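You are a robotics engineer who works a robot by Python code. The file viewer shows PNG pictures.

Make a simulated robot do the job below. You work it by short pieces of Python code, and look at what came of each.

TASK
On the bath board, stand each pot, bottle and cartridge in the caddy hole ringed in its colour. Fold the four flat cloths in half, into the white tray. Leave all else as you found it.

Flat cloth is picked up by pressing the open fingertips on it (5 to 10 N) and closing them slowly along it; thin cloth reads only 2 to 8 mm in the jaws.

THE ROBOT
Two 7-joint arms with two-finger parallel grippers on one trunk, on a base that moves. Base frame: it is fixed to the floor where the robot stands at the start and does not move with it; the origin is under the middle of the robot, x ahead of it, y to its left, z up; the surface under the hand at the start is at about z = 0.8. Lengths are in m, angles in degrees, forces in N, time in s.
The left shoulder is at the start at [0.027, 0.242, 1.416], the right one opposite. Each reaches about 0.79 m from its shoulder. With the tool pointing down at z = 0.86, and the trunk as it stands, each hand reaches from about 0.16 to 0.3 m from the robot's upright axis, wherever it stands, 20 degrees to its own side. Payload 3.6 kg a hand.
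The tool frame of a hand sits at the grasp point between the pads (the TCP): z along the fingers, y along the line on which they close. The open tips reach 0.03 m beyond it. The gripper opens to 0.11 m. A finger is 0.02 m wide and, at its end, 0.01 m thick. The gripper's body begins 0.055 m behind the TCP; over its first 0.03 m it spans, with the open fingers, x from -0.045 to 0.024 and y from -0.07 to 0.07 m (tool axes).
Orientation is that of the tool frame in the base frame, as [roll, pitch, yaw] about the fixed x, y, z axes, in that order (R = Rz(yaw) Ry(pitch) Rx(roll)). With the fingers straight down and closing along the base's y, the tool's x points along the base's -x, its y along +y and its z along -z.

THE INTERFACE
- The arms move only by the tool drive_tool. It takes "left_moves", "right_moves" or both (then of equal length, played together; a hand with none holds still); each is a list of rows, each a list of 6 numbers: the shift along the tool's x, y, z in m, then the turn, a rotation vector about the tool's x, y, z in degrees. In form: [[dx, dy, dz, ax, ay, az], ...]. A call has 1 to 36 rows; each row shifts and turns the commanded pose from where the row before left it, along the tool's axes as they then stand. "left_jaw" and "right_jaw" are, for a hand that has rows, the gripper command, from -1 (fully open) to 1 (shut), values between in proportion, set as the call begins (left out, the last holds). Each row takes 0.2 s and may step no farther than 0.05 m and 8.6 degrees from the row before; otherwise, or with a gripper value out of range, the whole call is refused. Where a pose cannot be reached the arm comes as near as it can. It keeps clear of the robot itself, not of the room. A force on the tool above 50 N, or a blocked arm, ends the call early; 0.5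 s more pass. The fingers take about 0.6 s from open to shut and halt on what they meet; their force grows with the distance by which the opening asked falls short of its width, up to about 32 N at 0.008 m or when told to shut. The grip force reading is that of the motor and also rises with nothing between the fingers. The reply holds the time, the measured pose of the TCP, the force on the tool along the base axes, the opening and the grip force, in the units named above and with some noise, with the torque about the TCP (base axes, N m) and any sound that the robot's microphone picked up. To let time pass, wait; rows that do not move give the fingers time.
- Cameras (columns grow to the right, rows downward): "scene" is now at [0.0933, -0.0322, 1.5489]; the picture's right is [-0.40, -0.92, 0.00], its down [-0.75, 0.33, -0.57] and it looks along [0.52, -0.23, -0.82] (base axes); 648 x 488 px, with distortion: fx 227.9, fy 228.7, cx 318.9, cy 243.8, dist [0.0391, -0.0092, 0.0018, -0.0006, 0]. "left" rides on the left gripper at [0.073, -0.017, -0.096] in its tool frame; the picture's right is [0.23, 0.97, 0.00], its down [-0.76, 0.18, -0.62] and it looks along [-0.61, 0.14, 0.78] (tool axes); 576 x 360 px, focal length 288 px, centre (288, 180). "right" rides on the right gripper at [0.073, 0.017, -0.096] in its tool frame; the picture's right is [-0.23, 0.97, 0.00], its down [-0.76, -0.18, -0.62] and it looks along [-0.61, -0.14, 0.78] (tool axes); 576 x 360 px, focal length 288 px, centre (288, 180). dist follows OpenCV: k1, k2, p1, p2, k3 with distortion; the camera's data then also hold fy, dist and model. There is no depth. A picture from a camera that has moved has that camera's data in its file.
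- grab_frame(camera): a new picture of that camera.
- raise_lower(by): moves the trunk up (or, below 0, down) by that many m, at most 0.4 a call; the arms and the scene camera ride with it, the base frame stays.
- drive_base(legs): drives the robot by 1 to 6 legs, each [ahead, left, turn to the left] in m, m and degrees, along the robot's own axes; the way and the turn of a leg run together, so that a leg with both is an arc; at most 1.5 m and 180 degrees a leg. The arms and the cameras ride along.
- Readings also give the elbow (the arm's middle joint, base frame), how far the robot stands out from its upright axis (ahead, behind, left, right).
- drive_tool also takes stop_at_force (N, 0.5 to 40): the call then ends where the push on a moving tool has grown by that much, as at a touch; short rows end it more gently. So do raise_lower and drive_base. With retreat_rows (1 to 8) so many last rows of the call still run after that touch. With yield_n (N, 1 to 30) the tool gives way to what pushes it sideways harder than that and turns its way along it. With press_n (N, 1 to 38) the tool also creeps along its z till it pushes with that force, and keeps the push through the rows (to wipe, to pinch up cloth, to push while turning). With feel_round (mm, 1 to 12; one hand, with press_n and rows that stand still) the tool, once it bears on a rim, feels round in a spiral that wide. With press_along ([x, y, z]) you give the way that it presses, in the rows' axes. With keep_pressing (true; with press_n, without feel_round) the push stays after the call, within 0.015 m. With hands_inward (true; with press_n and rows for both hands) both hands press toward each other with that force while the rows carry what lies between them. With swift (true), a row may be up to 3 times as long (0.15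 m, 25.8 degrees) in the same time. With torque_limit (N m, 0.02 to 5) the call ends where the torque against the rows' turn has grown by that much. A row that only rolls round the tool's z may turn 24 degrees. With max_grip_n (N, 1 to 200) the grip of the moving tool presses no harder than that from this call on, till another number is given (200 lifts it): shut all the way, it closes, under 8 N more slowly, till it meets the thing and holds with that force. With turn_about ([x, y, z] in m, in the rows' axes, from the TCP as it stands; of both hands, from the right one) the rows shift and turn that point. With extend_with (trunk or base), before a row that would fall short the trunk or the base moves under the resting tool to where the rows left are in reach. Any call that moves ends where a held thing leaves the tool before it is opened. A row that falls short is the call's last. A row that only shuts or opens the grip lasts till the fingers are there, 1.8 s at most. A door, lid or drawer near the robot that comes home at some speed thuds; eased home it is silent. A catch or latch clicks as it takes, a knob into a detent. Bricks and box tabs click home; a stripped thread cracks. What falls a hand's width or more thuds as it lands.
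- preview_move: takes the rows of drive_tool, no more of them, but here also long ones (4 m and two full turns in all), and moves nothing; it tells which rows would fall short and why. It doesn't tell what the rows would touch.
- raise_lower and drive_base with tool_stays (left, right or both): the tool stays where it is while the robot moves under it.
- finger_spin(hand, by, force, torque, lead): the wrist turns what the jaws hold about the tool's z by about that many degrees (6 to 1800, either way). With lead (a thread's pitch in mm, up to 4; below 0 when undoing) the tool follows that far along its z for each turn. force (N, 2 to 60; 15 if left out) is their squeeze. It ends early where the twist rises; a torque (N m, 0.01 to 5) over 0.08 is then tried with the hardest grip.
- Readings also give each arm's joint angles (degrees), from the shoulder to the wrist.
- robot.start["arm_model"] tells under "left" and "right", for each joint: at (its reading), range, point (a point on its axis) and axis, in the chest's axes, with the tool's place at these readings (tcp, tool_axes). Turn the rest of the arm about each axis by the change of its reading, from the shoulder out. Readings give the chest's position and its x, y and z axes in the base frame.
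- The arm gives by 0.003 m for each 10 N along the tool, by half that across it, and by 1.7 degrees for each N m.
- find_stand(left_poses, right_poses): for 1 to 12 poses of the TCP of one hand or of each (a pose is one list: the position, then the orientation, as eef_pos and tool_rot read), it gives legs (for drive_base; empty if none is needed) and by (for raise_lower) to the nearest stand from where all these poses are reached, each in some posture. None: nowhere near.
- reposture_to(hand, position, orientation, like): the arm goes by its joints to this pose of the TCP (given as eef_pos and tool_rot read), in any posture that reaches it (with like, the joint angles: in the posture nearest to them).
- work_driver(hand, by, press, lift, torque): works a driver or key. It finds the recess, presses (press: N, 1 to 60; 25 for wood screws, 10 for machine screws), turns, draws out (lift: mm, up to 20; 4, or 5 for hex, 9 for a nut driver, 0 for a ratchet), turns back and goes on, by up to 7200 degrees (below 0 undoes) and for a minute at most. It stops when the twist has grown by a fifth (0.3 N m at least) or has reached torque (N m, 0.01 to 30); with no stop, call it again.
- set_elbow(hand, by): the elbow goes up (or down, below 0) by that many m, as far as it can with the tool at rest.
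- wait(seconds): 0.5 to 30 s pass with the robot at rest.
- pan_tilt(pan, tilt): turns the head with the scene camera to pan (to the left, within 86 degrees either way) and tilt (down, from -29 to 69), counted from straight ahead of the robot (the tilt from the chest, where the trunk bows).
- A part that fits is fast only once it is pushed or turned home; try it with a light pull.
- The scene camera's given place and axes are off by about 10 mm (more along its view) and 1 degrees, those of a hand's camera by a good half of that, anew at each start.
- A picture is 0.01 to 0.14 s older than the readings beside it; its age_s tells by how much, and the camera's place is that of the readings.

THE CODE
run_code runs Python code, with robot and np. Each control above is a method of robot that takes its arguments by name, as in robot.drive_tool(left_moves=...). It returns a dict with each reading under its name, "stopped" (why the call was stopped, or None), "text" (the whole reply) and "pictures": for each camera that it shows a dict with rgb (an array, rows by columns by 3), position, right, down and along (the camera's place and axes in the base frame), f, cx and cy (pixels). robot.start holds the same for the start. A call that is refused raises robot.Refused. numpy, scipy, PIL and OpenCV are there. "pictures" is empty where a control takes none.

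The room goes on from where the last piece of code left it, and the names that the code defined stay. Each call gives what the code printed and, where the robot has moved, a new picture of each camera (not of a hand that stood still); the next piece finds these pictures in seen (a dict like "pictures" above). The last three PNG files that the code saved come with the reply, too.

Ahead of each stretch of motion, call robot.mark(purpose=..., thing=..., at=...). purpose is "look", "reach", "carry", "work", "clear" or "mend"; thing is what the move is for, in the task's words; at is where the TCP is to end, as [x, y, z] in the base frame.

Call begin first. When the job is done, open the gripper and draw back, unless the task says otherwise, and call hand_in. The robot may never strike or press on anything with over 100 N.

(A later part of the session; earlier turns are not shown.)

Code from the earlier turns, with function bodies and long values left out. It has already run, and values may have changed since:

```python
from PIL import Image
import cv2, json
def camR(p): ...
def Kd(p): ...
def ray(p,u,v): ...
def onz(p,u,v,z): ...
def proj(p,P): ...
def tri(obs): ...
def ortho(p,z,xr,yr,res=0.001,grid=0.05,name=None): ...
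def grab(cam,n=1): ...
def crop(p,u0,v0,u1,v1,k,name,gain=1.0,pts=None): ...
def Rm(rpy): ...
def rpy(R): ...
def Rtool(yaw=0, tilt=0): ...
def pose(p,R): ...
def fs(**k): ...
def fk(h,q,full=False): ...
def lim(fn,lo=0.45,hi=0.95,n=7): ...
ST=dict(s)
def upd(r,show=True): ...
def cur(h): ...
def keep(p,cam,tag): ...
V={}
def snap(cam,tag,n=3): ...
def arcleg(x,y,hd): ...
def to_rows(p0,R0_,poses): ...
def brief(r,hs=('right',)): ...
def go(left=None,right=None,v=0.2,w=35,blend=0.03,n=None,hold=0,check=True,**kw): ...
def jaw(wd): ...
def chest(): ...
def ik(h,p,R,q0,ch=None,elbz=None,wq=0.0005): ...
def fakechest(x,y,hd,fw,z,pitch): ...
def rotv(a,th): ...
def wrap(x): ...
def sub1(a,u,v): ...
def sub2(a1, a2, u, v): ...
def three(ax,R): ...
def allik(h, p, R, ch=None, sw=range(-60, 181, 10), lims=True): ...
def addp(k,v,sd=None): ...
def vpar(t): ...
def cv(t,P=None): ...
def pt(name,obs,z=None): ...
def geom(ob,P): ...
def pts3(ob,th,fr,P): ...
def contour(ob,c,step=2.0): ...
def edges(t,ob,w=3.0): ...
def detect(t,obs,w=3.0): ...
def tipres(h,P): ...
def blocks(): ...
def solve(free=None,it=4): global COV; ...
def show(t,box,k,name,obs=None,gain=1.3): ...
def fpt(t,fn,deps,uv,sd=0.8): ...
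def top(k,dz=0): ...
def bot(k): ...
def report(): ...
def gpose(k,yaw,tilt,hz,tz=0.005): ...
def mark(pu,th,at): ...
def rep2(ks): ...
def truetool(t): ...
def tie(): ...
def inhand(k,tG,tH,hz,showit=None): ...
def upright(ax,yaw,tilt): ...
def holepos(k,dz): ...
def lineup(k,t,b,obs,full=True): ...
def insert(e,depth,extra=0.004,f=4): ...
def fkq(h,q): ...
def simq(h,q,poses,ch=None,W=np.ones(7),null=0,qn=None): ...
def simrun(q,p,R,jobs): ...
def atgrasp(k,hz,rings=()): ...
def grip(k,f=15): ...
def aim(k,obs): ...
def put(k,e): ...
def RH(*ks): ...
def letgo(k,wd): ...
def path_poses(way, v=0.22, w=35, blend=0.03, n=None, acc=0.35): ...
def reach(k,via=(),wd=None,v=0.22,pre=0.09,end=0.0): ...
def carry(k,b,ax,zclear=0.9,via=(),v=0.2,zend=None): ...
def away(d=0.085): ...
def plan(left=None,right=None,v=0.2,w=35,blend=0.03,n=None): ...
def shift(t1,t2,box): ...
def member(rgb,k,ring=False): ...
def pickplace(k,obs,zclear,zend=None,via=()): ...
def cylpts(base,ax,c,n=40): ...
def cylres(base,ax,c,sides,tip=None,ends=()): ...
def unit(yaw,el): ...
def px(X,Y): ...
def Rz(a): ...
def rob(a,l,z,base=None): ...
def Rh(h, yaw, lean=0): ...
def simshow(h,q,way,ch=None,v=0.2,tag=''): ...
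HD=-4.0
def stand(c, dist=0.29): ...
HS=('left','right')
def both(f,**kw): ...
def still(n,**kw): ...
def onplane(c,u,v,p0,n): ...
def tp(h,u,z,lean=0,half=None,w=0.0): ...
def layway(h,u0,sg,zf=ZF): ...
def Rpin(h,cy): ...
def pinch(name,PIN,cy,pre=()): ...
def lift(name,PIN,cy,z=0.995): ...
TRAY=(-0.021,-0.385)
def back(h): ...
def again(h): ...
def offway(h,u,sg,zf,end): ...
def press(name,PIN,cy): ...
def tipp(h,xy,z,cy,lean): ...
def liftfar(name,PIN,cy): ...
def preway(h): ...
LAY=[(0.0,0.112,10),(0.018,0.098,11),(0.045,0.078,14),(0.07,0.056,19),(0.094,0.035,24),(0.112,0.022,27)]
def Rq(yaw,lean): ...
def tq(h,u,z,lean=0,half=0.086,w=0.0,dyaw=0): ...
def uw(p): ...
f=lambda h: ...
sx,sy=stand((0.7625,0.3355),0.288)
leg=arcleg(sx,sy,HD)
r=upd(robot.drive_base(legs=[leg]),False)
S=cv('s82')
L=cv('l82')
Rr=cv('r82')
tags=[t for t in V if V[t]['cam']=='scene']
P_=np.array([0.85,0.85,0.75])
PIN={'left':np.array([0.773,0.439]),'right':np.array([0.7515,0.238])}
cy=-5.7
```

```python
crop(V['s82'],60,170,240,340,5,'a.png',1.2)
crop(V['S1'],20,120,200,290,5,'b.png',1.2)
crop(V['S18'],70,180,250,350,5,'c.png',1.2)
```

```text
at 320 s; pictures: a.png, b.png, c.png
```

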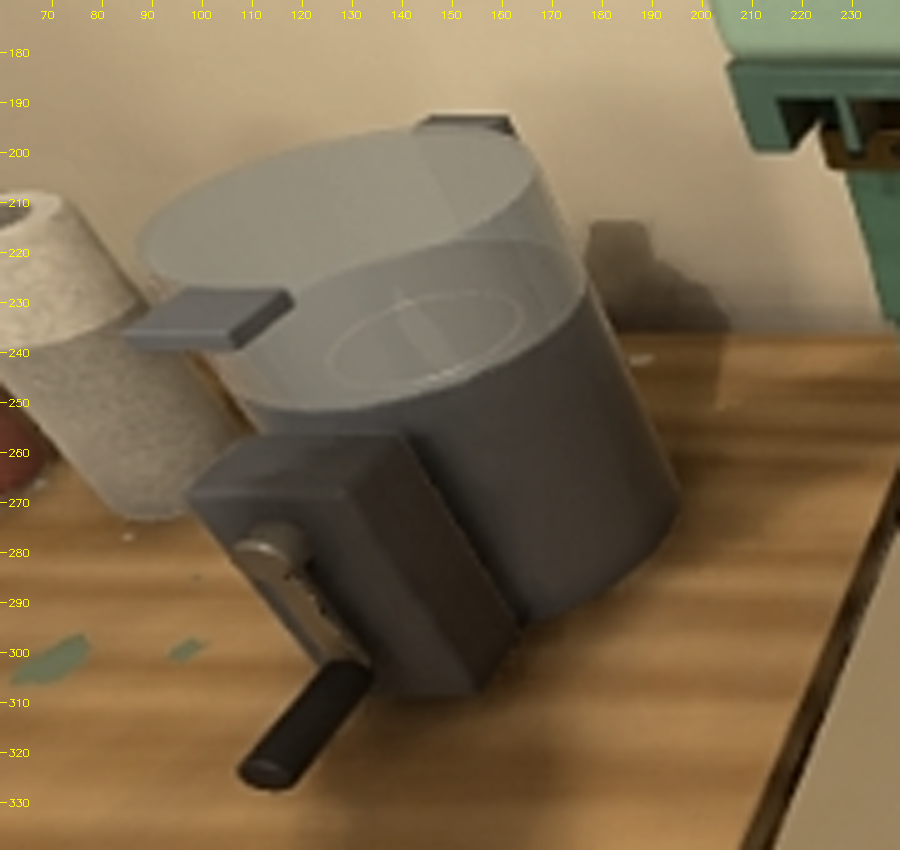

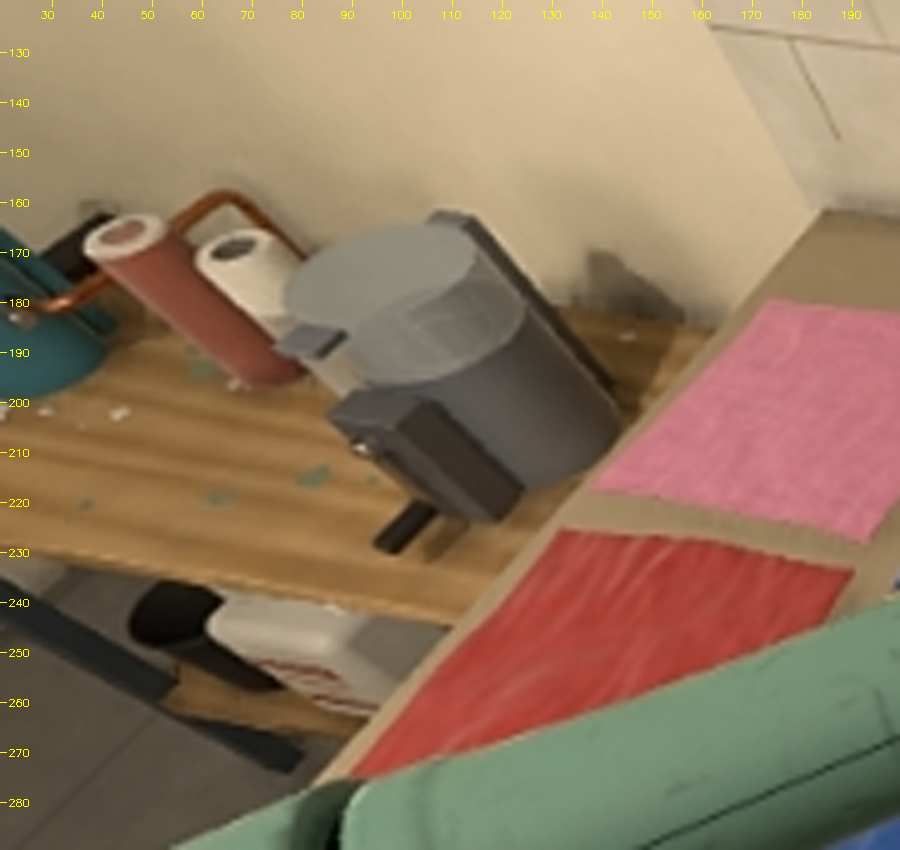

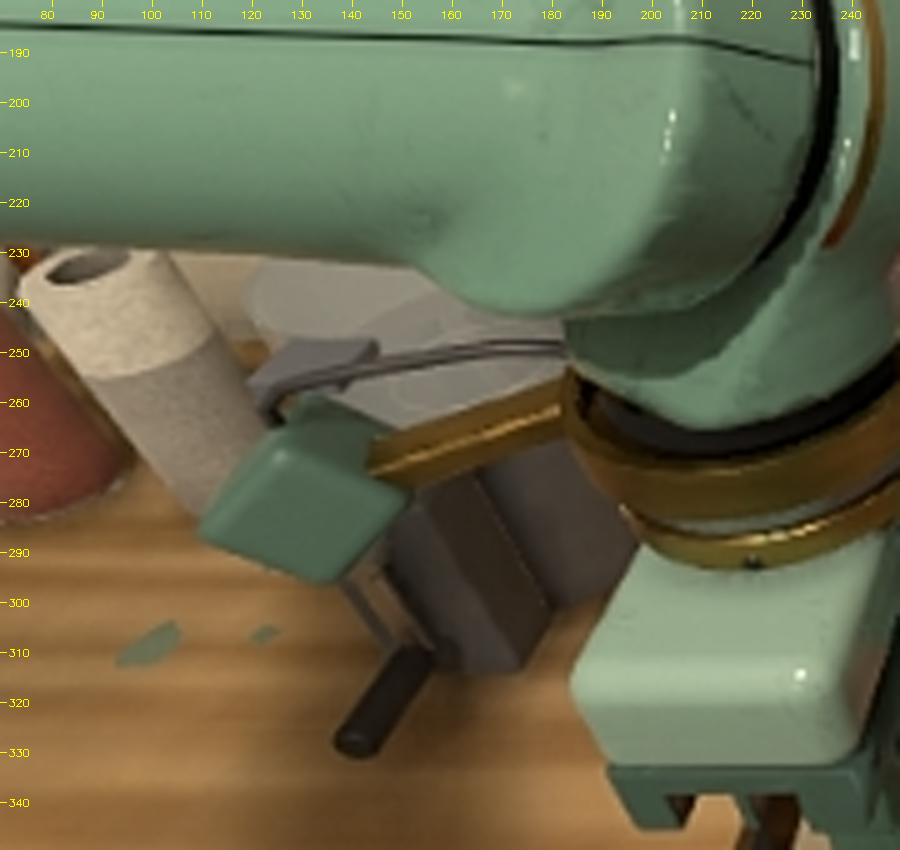

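```python
print(tri([(S,116,227.5),(cv('S1'),88,185)])); print(tri([(S,161,193),(cv('S1'),114,163)]))
```

```text
(array([0.7809, 0.7544, 0.8301]), [array([-0.3, -0.2]), array([0.1, 0.1])])
(array([0.9362, 0.7362, 0.835 ]), [array([-0.2, -0.2]), array([0.1, 0.1])])
at 320 s; pictures: none, as the robot has not moved
```

```python
T0={h:np.array(ST[h+'_wrist_torque']) for h in HS}
r=press('pink cloth',PIN,cy)
snap('left','l83',2); snap('right','r83',2)
ortho(cv('r83'),0.8025,(0.60,0.90),(0.16,0.34),0.0004,grid=0.02,name='a.png')
ortho(cv('l83'),0.8025,(0.62,0.92),(0.34,0.52),0.0004,grid=0.02,name='b.png')
```

```text
t 322.4 stopped: None
left [0.7733, 0.4387, 0.8349] [179.8, 0.2, 84.4] F [0.1, 0.8, -0.2] T [-0.1, 0.01, 0.0] open 0.0508 0.0 elb [0.5289, 0.5881, 0.9702] q [112.4, 4.6, -67.9, 39.8, 118.3, -128.9, -12.2]
right [0.7515, 0.2382, 0.8337] [179.6, 0.1, -95.4] F [0.0, 0.2, 0.0] T [-0.01, 0.0, 0.01] open 0.0497 0.1 elb [0.495, 0.113, 0.9801] q [115.1, 4.2, -76.9, 40.7, 124.8, -124.5, -9.2]
  > left joints allow a turn about the tool's z of: [160.0, -200.0]
  > right joints allow a turn about the tool's z of: [200.0, -170.0]
  > stops so far: 1
t 323.8 stopped: None
left [0.7729, 0.439, 0.8301] [179.9, 0.0, 84.2] F [0.5, 0.6, 8.5] T [0.04, 0.17, 0.0] open 0.0497 0.1 elb [0.529, 0.5871, 0.9671] q [111.8, 4.4, -67.9, 39.4, 117.5, -128.3, -13.1]
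right [0.7515, 0.2379, 0.8295] [179.8, 0.1, -95.4] F [3.7, -0.1, 6.7] T [-0.01, -0.05, 0.03] open 0.0494 0.0 elb [0.4951, 0.1122, 0.977] q [114.5, 4.4, -76.8, 40.9, 123.9, -123.7, -9.7]
  > left joints allow a turn about the tool's z of: [160.0, -200.0]
  > right joints allow a turn about the tool's z of: [200.0, -170.0]
  > stops so far: 1
at 324 s; pictures: scene, right, left, a.png, b.png
```

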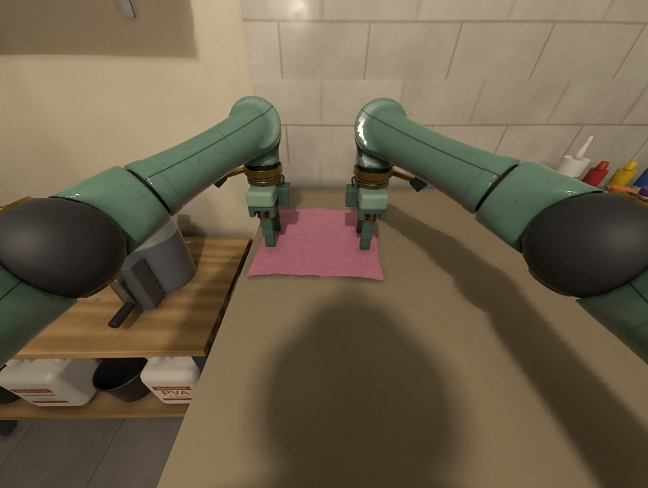

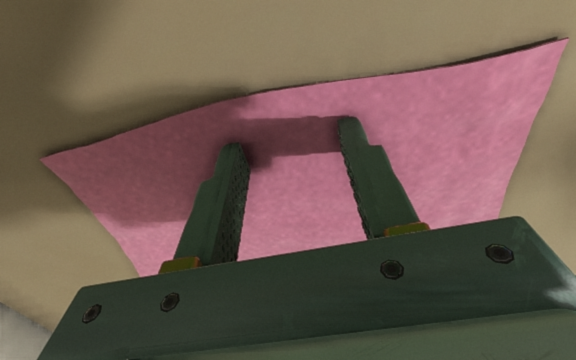

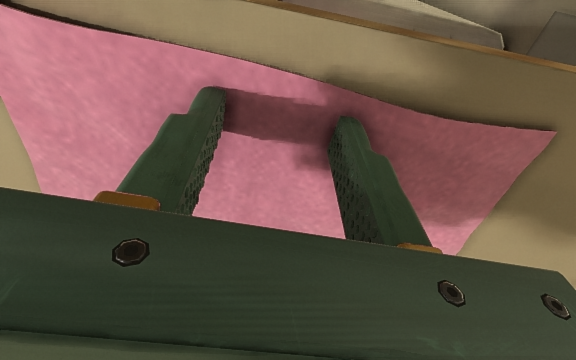

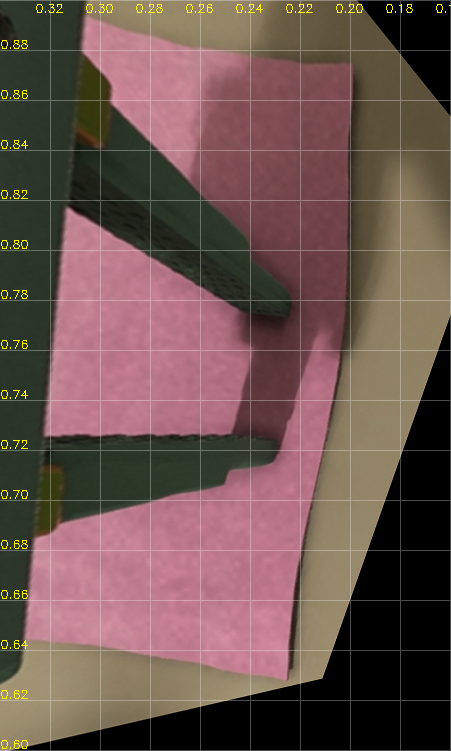

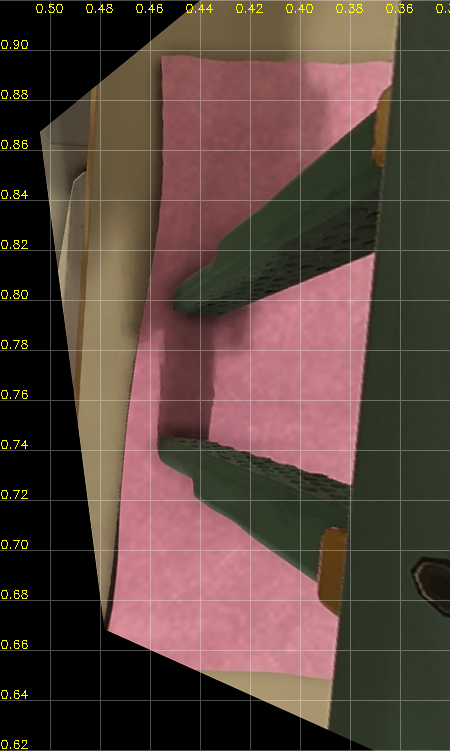

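```python
mark('work','pink cloth',[*PIN['right'],0.83])
r=upd(robot.drive_tool(left_moves=[[0,0,0,0.35,0,0],[0]*6],right_moves=[[0,0,0,-0.15,0,0],[0]*6],press_n=7,keep_pressing=True),False); brief(r,HS)
for w_ in (0.035,0.02):
    r=still(2,left_jaw=jaw(w_),right_jaw=jaw(w_),press_n=7,keep_pressing=True)
r=still(3,left_jaw=1,right_jaw=1,press_n=7)
snap('left','l84',2); snap('right','r84',2)
ortho(cv('r84'),0.8025,(0.60,0.90),(0.16,0.34),0.0004,grid=0.02,name='a.png')
ortho(cv('l84'),0.8025,(0.62,0.92),(0.34,0.52),0.0004,grid=0.02,name='b.png')
```

```text
t 324.4 stopped: None
left [0.7729, 0.439, 0.8301] [179.9, 0.0, 84.2] F [-0.5, 0.8, 5.8] T [0.0, 0.11, 0.0] open 0.0497 0.1 elb [0.529, 0.5871, 0.9671] q [111.9, 4.4, -67.9, 39.5, 117.6, -128.4, -13.0]
right [0.7514, 0.2379, 0.8295] [179.8, 0.1, -95.4] F [3.6, -0.3, 5.7] T [-0.02, -0.04, 0.04] open 0.0494 0.1 elb [0.4951, 0.1122, 0.977] q [114.5, 4.4, -76.8, 41.1, 123.9, -123.8, -9.6]
  > left joints allow a turn about the tool's z of: [160.0, -200.0]
  > right joints allow a turn about the tool's z of: [200.0, -170.0]
  > stops so far: 1
t 325.4 stopped: None
left [0.7724, 0.4388, 0.8301] [179.9, 0.0, 84.1] F [-0.2, 0.5, 7.2] T [-0.01, 0.08, 0.0] open 0.0343 2.0 elb [0.529, 0.5871, 0.9671] q [111.8, 4.4, -67.9, 39.5, 117.6, -128.4, -13.1]
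right [0.7507, 0.2386, 0.8296] [179.7, 0.1, -95.8] F [0.4, -0.1, 6.9] T [-0.01, -0.03, 0.01] open 0.0345 1.3 elb [0.4951, 0.1122, 0.977] q [114.5, 4.3, -76.8, 40.9, 124.0, -123.9, -9.2]
  > left joints allow a turn about the tool's z of: [160.0, -200.0]
  > right joints allow a turn about the tool's z of: [200.0, -170.0]
  > stops so far: 1
t 326.4 stopped: None
left [0.7722, 0.4387, 0.8303] [179.7, 0.0, 84.0] F [0.7, 0.0, 6.8] T [-0.07, 0.04, 0.02] open 0.0199 2.5 elb [0.529, 0.5872, 0.9661] q [111.8, 4.5, -67.9, 39.9, 117.5, -128.3, -13.0]
right [0.7505, 0.2388, 0.8296] [179.8, 0.1, -95.8] F [-0.4, 1.3, 7.1] T [0.03, -0.01, 0.01] open 0.0202 3.0 elb [0.495, 0.111, 0.9771] q [114.4, 4.6, -76.8, 41.4, 124.0, -123.7, -9.0]
  > left joints allow a turn about the tool's z of: [160.0, -200.0]
  > right joints allow a turn about the tool's z of: [200.0, -170.0]
  > stops so far: 1
t 332.0 stopped: None
left [0.7725, 0.4386, 0.8302] [179.8, 0.3, 84.4] F [0.6, -1.5, 6.9] T [-0.09, 0.01, 0.0] open 0.0029 5.3 elb [0.529, 0.5872, 0.9661] q [111.8, 4.4, -67.8, 39.6, 117.6, -128.1, -12.9]
right [0.7505, 0.239, 0.8296] [179.6, 0.1, -95.6] F [0.1, 1.8, 6.8] T [0.0, -0.01, 0.02] open 0.0061 16.0 elb [0.495, 0.1131, 0.9771] q [114.5, 4.3, -76.8, 40.9, 124.2, -124.0, -9.2]
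  > left joints allow a turn about the tool's z of: [160.0, -200.0]
  > right joints allow a turn about the tool's z of: [200.0, -170.0]
  > stops so far: 1
at 332 s; pictures: scene, right, left, a.png, b.png
```

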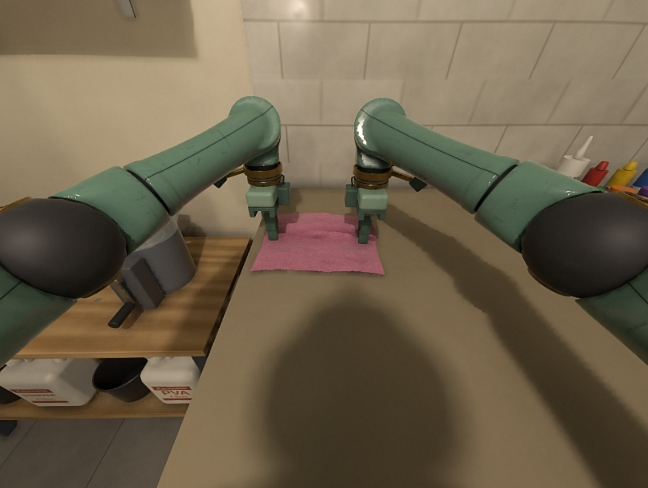

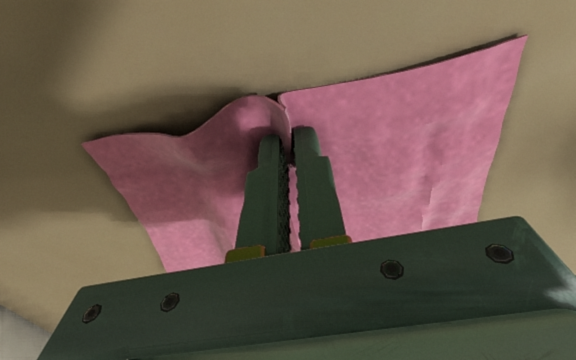

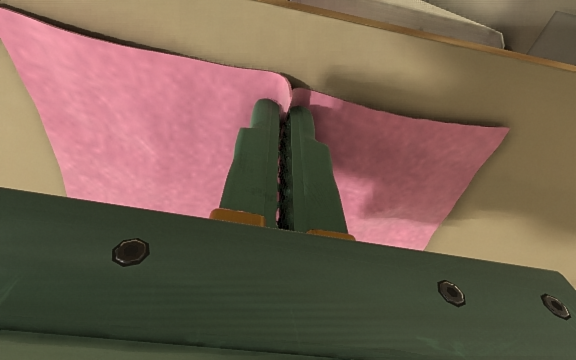

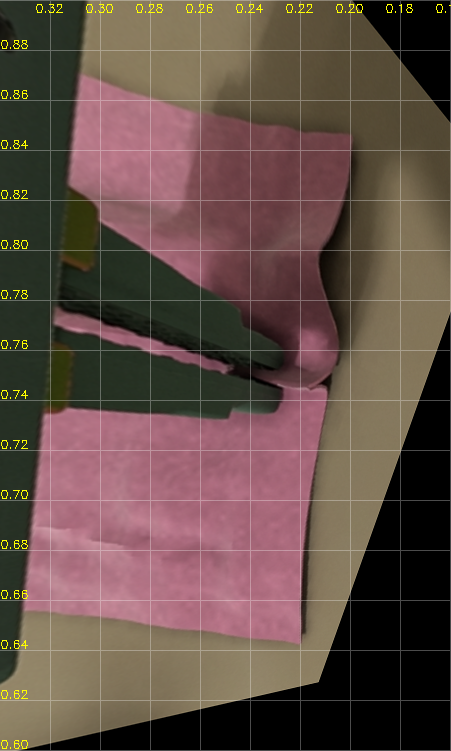

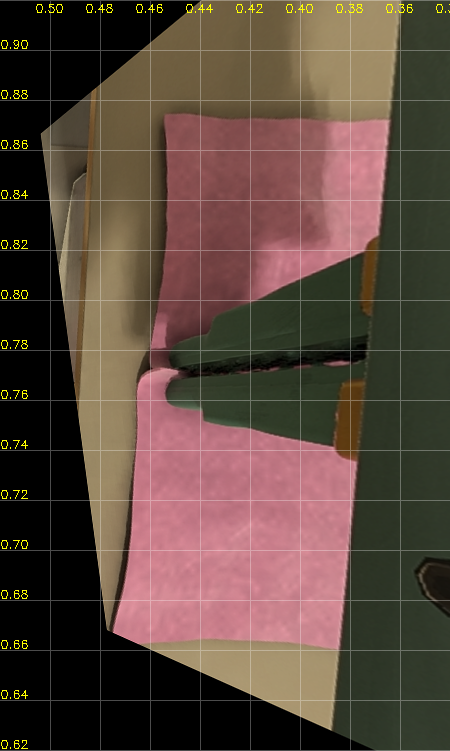

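```python
r=robot.grab_frame(camera='scene'); print(r['text'])
print(ST['left_opening'],ST['left_finger_force'],ST['right_opening'],ST['right_finger_force'])
crop(V['l84'],220,50,360,190,7,'a.png',1.2); crop(V['r84'],210,70,350,210,7,'b.png',1.4)
```

```text
taken
0.0029 5.3 0.0061 16.0
at 332 s; pictures: a.png, b.png
```

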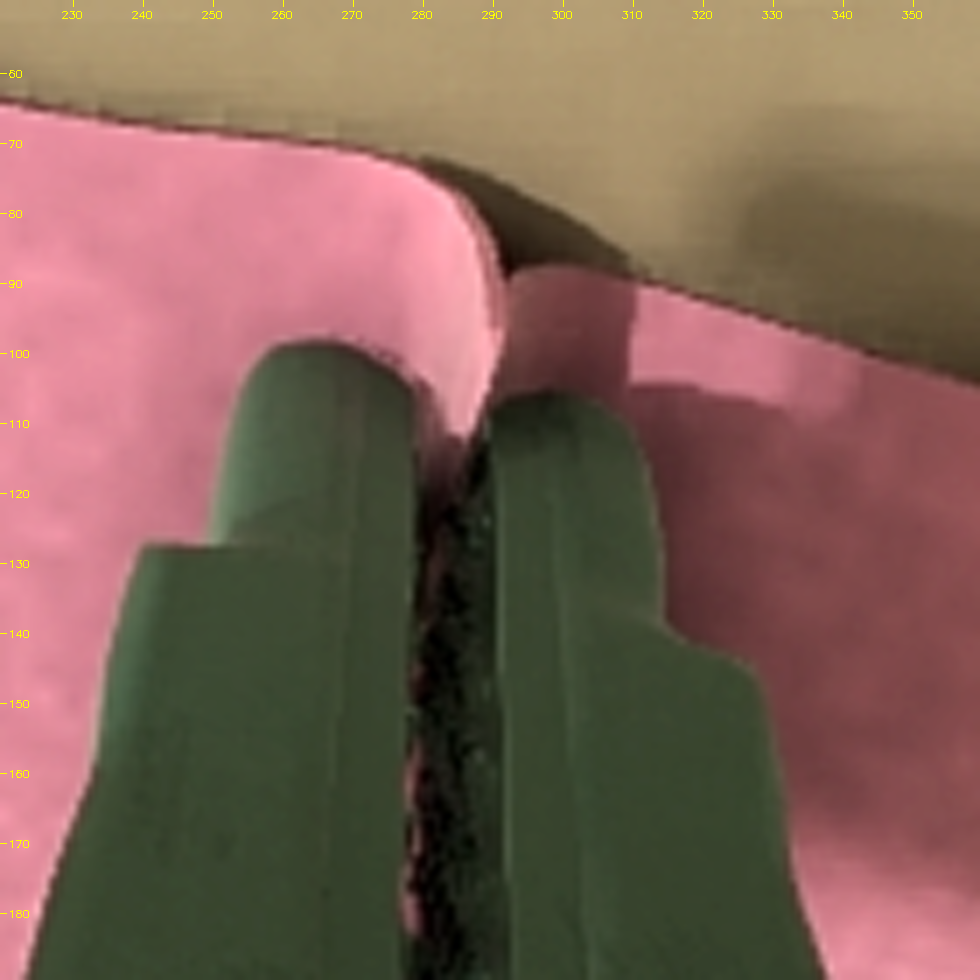

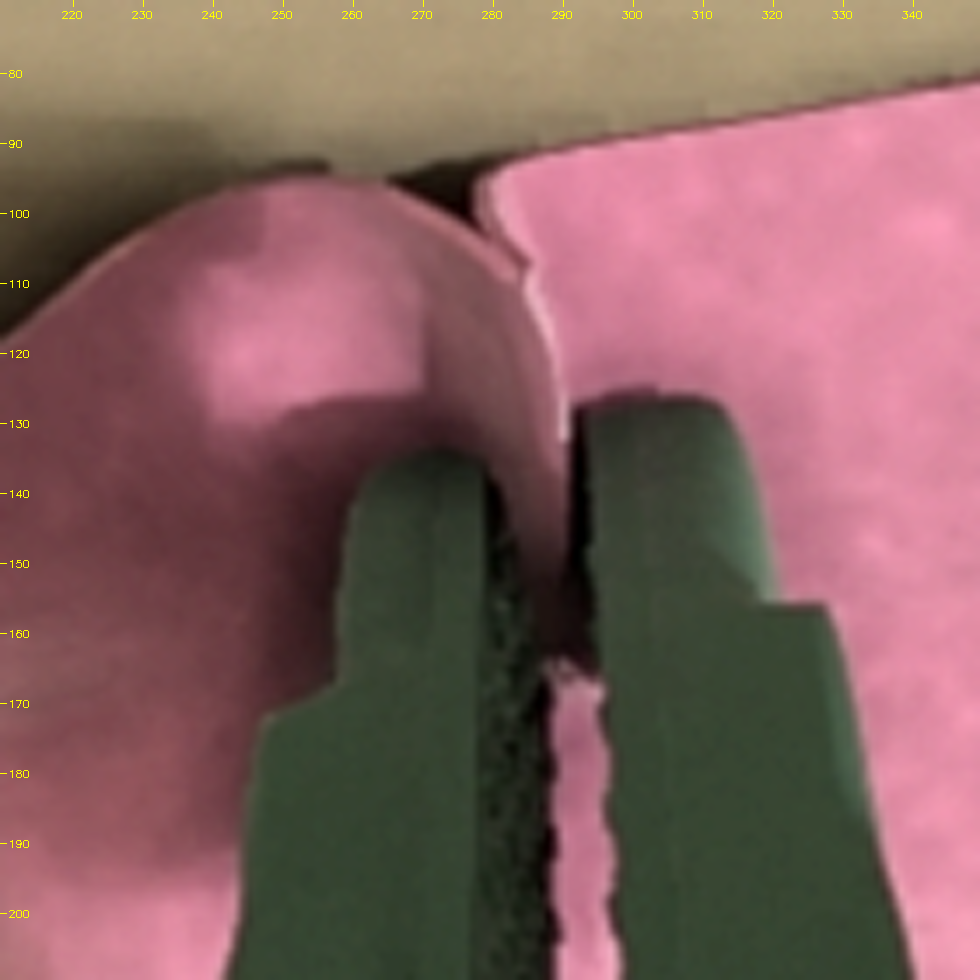

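```python
r=liftfar('pink cloth',PIN,cy)
snap('scene','s85',3); snap('left','l85',2); snap('right','r85',2)
crop(V['s85'],230,130,410,290,6,'a.png',1.3)
```

```text
t 335.1 stopped: None
left [0.6881, 0.4473, 1.0008] [168.1, -0.1, 84.2] F [0.3, -1.0, 0.0] T [-0.12, 0.07, -0.03] open 0.0029 5.2 elb [0.5081, 0.6719, 1.0641] q [131.1, 20.0, -74.8, 75.0, 143.2, -137.6, 16.5]
right [0.6664, 0.2461, 1.0004] [-168.0, -0.1, -95.7] F [0.4, 1.5, -0.6] T [0.05, 0.01, 0.03] open 0.0026 4.2 elb [0.4589, 0.0399, 1.081] q [135.0, 18.3, -80.8, 75.3, 143.6, -131.5, 17.9]
  > left joints allow a turn about the tool's z of: [210.0, -190.0]
  > right joints allow a turn about the tool's z of: [190.0, -210.0]
  > stops so far: 1
at 336 s; pictures: scene, right, left, a.png
```

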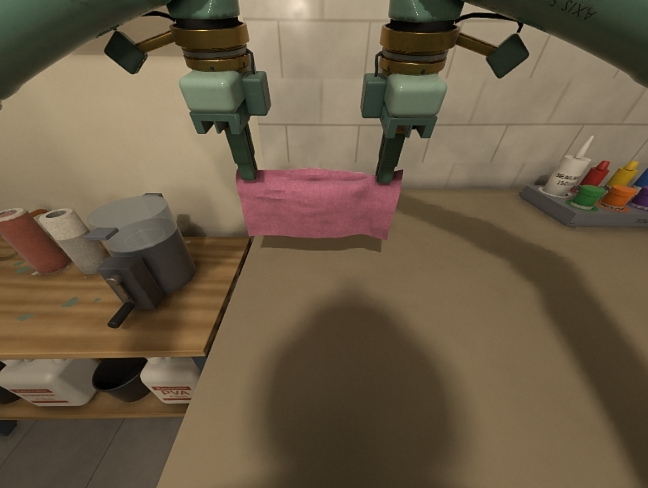

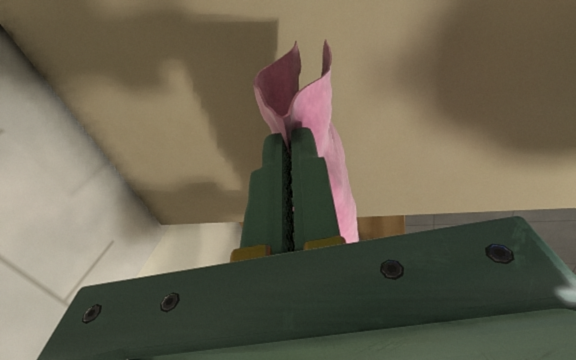

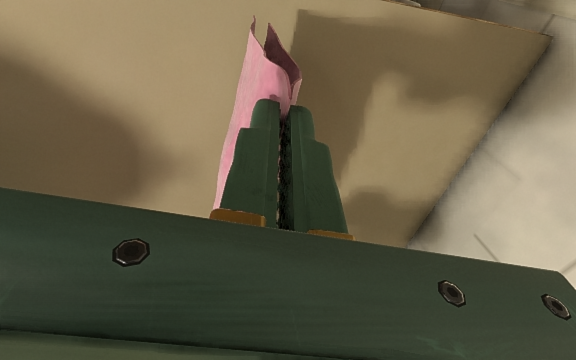

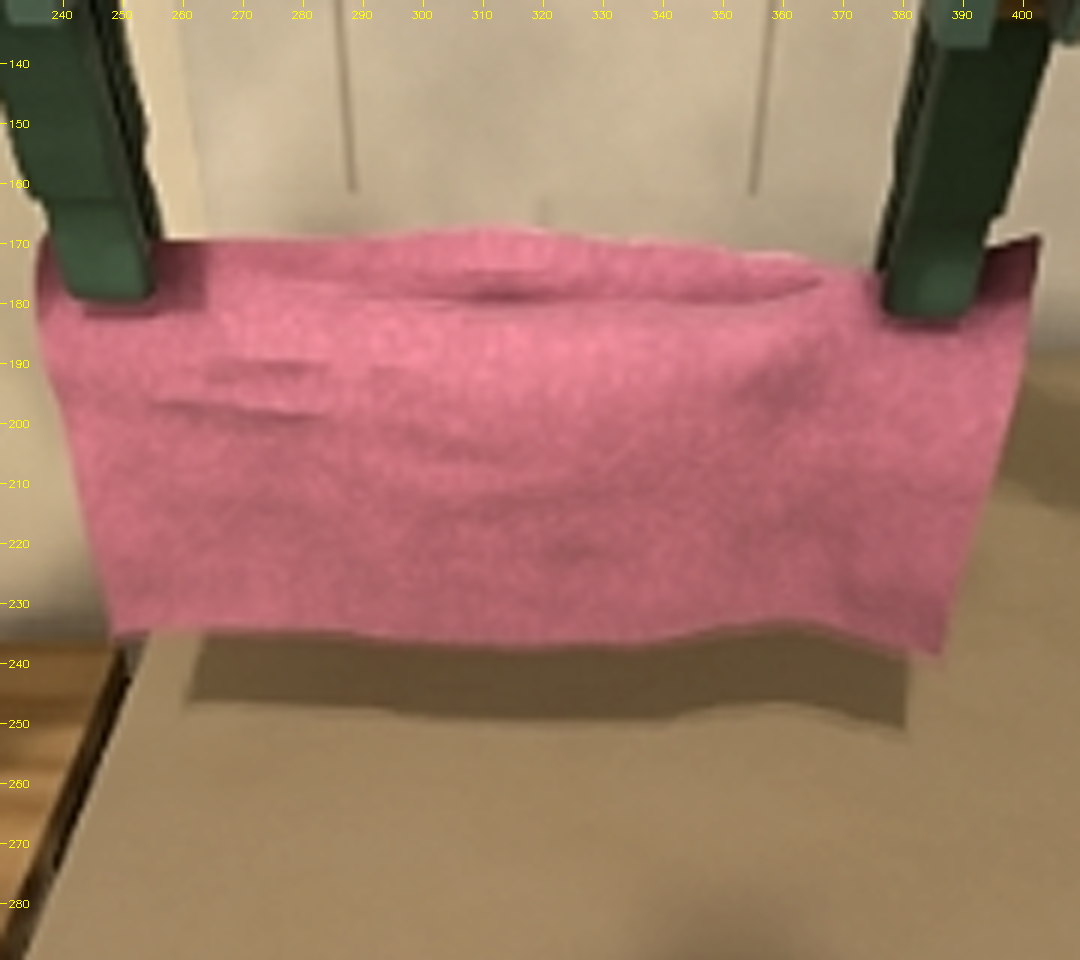

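```python
S=cv('s85');L=cv('l85');Rr=cv('r85')
for h,C_,a,b,c in(('left',L,(248,235.7),(254,15),(268.5,22)),('right',Rr,(386.5,238.7),(326,39),(296,40))):
    p,R=cur(h); tip=p+0.03*R[:,2]
    X,e=tri([(S,*a),(C_,*b)]); d=Rz(cy).T@(X-tip); print(h,'near',d.round(4),e)
    # far corner on the same side plane
    r_=ray(C_,*c); n_=Rz(cy)[:,1]; t_=((X-C_['position'])@n_)/(r_@n_); print('  far',(Rz(cy).T@(C_['position']+t_*r_-tip)).round(4), 'or at same z',(Rz(cy).T@(onz(C_,*c,X[2])-tip)).round(4))
print(np.linalg.norm(cur('left')[0]-cur('right')[0]))
leg=arcleg(*TRAY,HD); print(leg)
mark('carry','pink cloth',rob(0.64,-0.09,1.0,(*TRAY,HD)))
r=upd(robot.drive_base(legs=[leg]),False); brief(r,HS); print(ST['robot x, y, heading'])
snap('scene','s86',4)
ortho(cv('s86'),0.812,(0.30,0.68),(-0.70,-0.30),0.0005,name='a.png')
```

```text
left near [-0.0026  0.0225 -0.1139] [array([-1.8,  0.8]), array([1.9, 5.3])]
  far [ 0.0072  0.0225 -0.1176] or at same z [ 0.0065  0.0232 -0.1139]
right near [-0.0132 -0.0231 -0.101 ] [array([-0.1, -0. ]), array([ 0.1, -0.2])]
  far [ 0.0117 -0.0231 -0.1157] or at same z [ 0.0083 -0.0265 -0.101 ]
0.2023672157242867
[-0.004796044171551634, -0.77032152907963, 0.40000000000000036]
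t 340.3 stopped: None
left [0.6313, -0.3082, 1.0006] [168.1, -0.1, 84.7] F [0.1, -0.5, 0.1] T [-0.13, 0.03, -0.03] open 0.0029 5.0 elb [0.4489, -0.0859, 1.0642] q [131.1, 20.0, -74.9, 74.9, 143.2, -137.6, 16.4]
right [0.6115, -0.5089, 0.9997] [-168.0, -0.1, -95.2] F [0.2, 1.3, -0.4] T [0.01, 0.0, 0.02] open 0.0026 4.9 elb [0.405, -0.7177, 1.08] q [134.8, 18.1, -80.8, 75.1, 143.5, -131.5, 17.8]
  > stops so far: 1
[-0.021, -0.3764, -4.0]
at 341 s; pictures: scene, right, left, a.png
```

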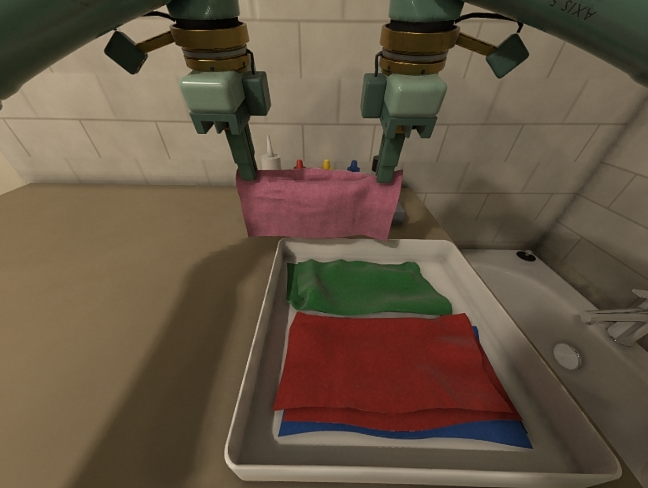

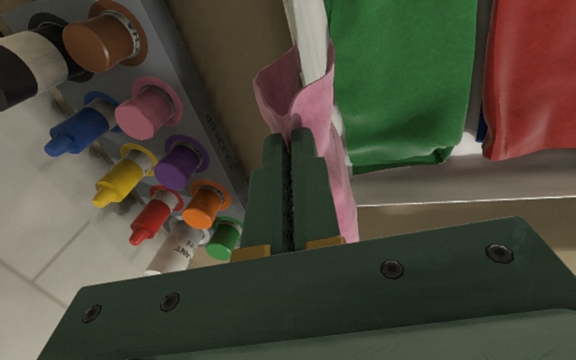

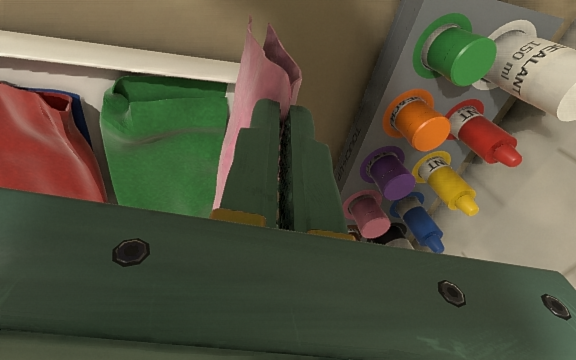

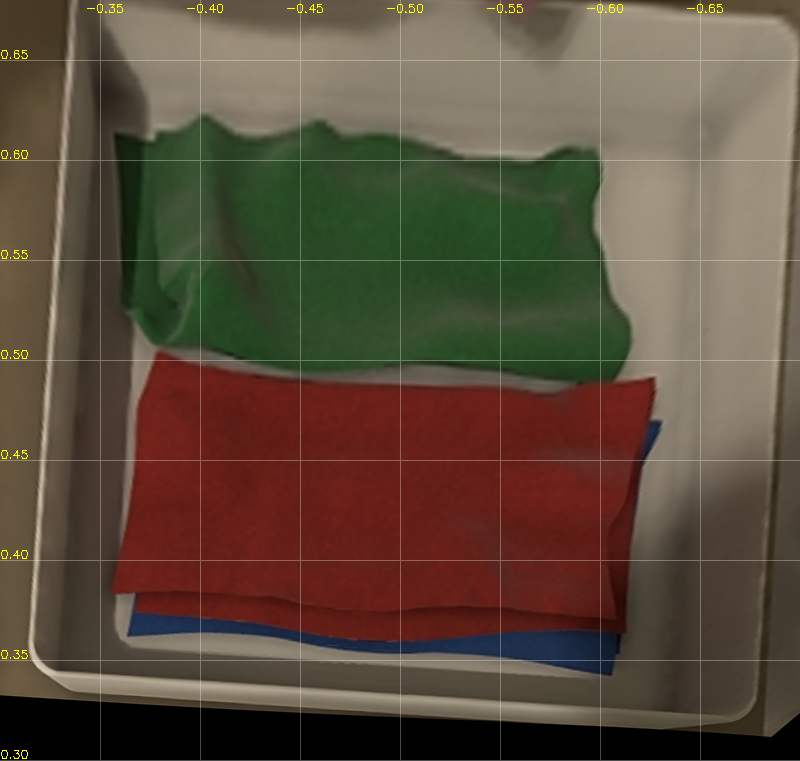

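```python
HALF=0.1002; u0=0.135; W0=0.004; zf=0.812
def f(h):
    return [tp(h,0.127,0.972,12,w=W0),tp(h,0.133,0.942,10,w=W0)+(0.05,0.06)]+[tp(h,u0-du,zf+dz,l,w=W0)+(0.06,0.06) for du,dz,l in LAY[:5]]
for h in HS: simshow(h,ST[h+'_joint angles'],[cur(h)]+f(h))
a=plan(f('left'),f('right'),0.12,35,0.012); print(len(a['left_moves']))
mark('carry','pink cloth',f('right')[-1][0])
r=both(f,v=0.12,blend=0.012)
snap('scene','s87',3); snap('left','l87',2); snap('right','r87',2)
crop(V['s87'],250,200,520,380,4,'a.png',1.3)
Image.fromarray(cv2.resize(V['l87']['rgb'],None,fx=2,fy=2,interpolation=cv2.INTER_CUBIC)).save('b.png')
Image.fromarray(cv2.resize(V['r87']['rgb'],None,fx=2,fy=2,interpolation=cv2.INTER_CUBIC)).save('c.png')
```

```text
left  margin 21.0 j 5 q4min 68.0 q2 7.0 18.0 elb low [ 0.47 -0.1   1.01] end [ 122.   17.  -82.  113.  119. -121.   45.] [ 0.47 -0.1   1.01]
right  margin 16.0 j 4 q4min 77.0 q2 20.0 48.0 elb low [ 0.34 -0.86  0.99] end [ 118.   48.  -77.  128.  119. -119.   29.] [ 0.34 -0.86  0.99]
19
t 345.2 stopped: None
left [0.5195, -0.3932, 0.8748] [156.1, 0.1, 85.9] F [0.4, -0.1, 0.2] T [-0.1, 0.07, -0.05] open 0.0029 4.6 elb [0.4639, -0.1009, 1.0149] q [122.0, 17.5, -82.8, 112.8, 118.7, -120.6, 44.4]
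right [0.505, -0.5926, 0.8743] [-155.9, 0.2, -94.1] F [0.2, 0.8, -0.2] T [0.0, -0.01, 0.0] open 0.0026 4.7 elb [0.3411, -0.8582, 0.9901] q [118.0, 48.3, -77.4, 128.5, 118.6, -118.5, 28.7]
  > left joints allow a turn about the tool's z of: [240.0, -140.0]
  > right joints allow a turn about the tool's z of: [150.0, -220.0]
  > stops so far: 1
at 345 s; pictures: scene, right, left, a.png, b.png, c.png
```

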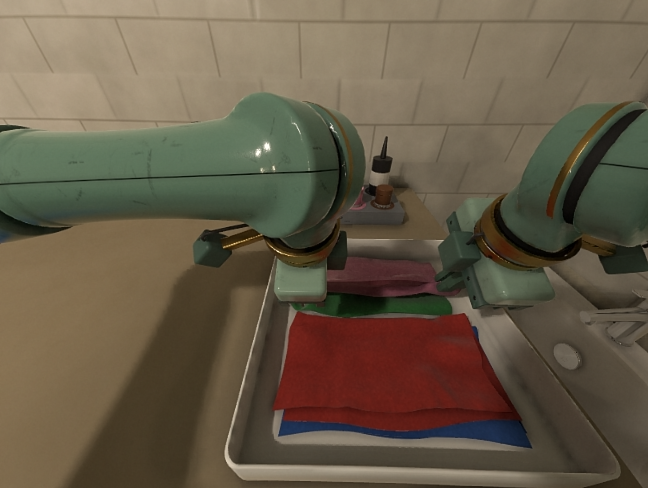

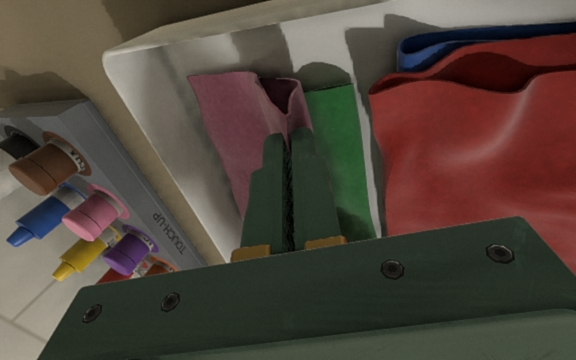

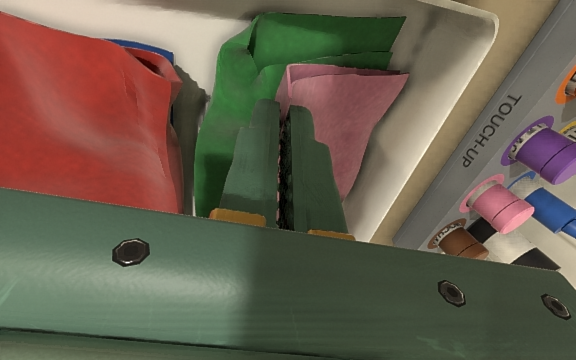

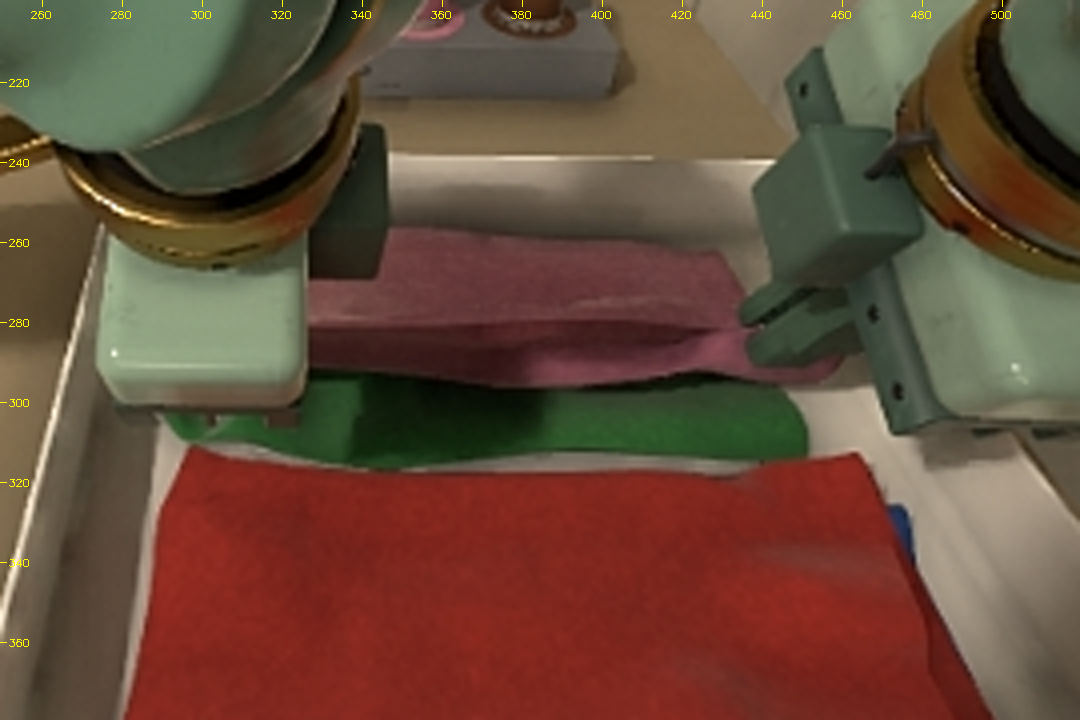

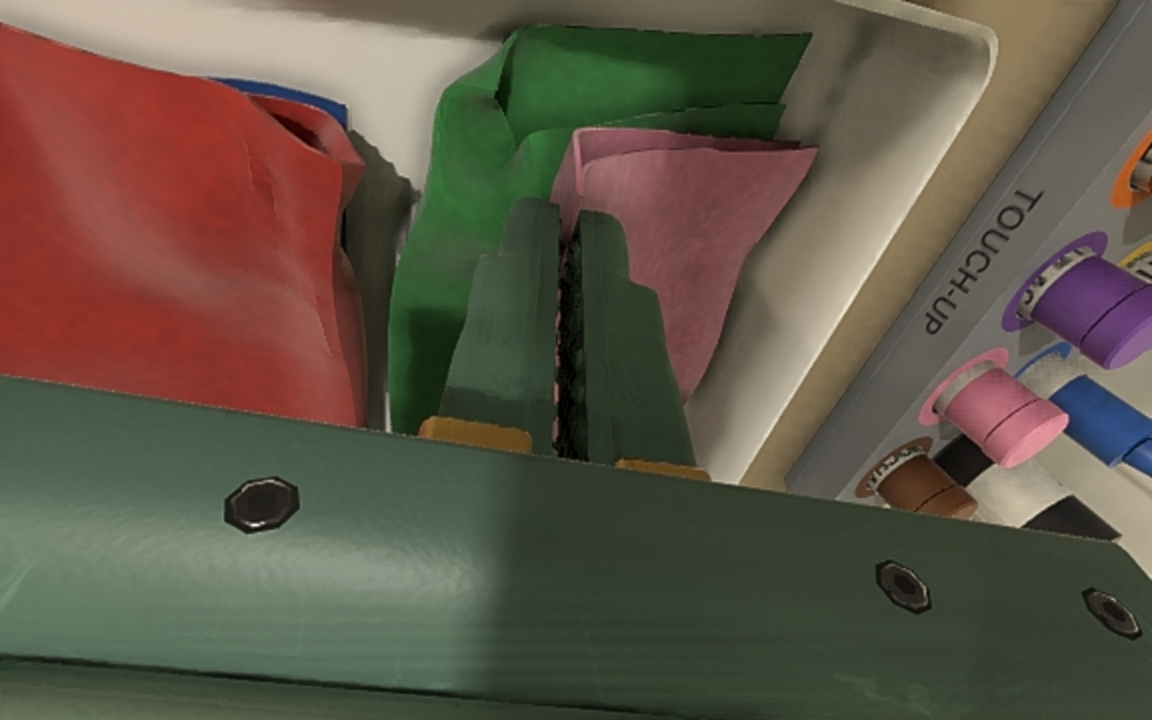

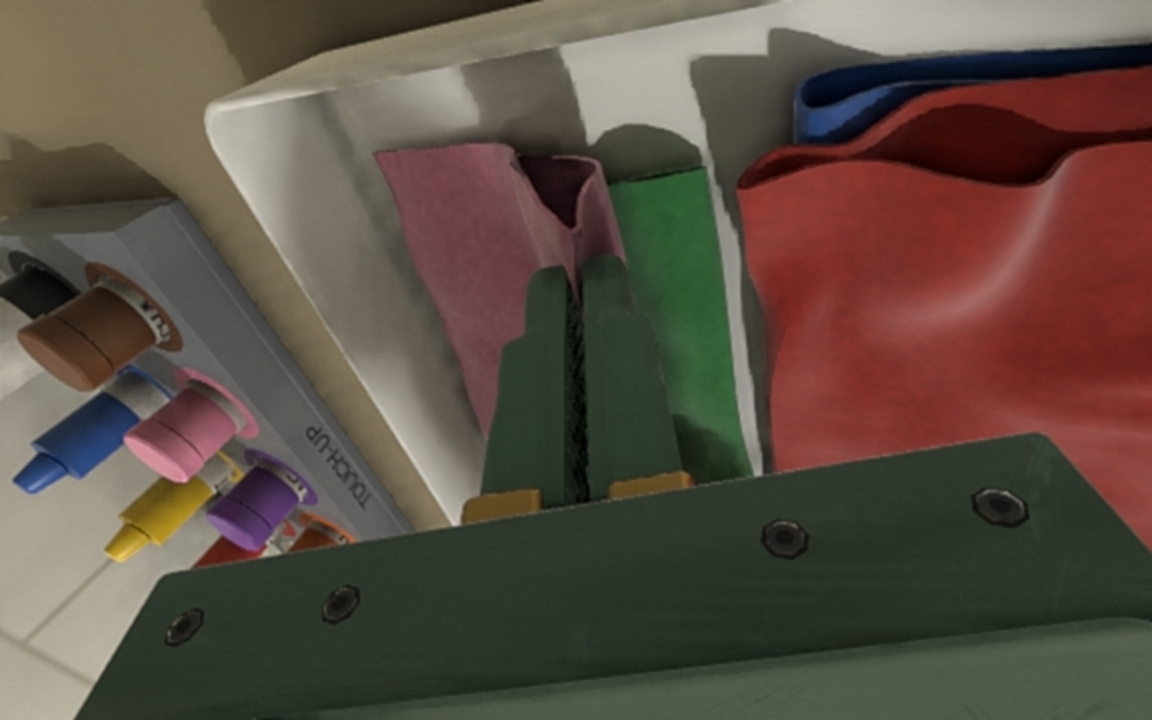

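```python
L=cv('l87');Rr=cv('r87')
for n_,C_,a,z in[('g bottom',L,(405,16.5),0.808),('g top',L,(392.5,51.5),0.81),('p top L',L,(409,74),0.815),('p bot L',L,(400,71),0.813),('p top R',Rr,(187.5,76.5),0.81)]:
    print(n_,uw(onz(C_,*a,z)))
mark('carry','pink cloth',tp('right',0.024,0.833,27,w=W0)[0])
r=both(lambda h:[tp(h,0.024,0.833,27,w=W0)],v=0.04,hold=1)
snap('left','l88',2); snap('right','r88',2)
Image.fromarray(cv2.resize(V['l88']['rgb'],None,fx=2,fy=2,interpolation=cv2.INTER_CUBIC)).save('b.png')
Image.fromarray(cv2.resize(V['r88']['rgb'],None,fx=2,fy=2,interpolation=cv2.INTER_CUBIC)).save('c.png')
```

```text
g bottom [0.1242 0.1546]
g top [0.1242 0.1355]
p top L [0.1414 0.1248]
p bot L [0.1345 0.1254]
p top R [ 0.125  -0.1257]
t 346.4 stopped: None
left [0.5013, -0.3909, 0.8593] [153.1, 0.1, 85.8] F [0.3, -1.2, 0.0] T [-0.13, 0.04, -0.07] open 0.0029 4.2 elb [0.4641, -0.1, 1.0129] q [121.9, 17.7, -85.4, 119.0, 114.8, -120.0, 50.1]
right [0.4874, -0.5915, 0.8598] [-153.4, 0.0, -93.9] F [0.2, 1.9, -0.2] T [0.02, -0.03, 0.01] open 0.0026 5.6 elb [0.3349, -0.863, 0.9832] q [116.5, 49.8, -78.5, 134.8, 114.2, -117.9, 32.7]
  > left joints allow a turn about the tool's z of: [240.0, -130.0]
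  > right joints allow a turn about the tool's z of: [140.0, -230.0]
  > stops so far: 1
at 346 s; pictures: scene, right, left, b.png, c.png
```

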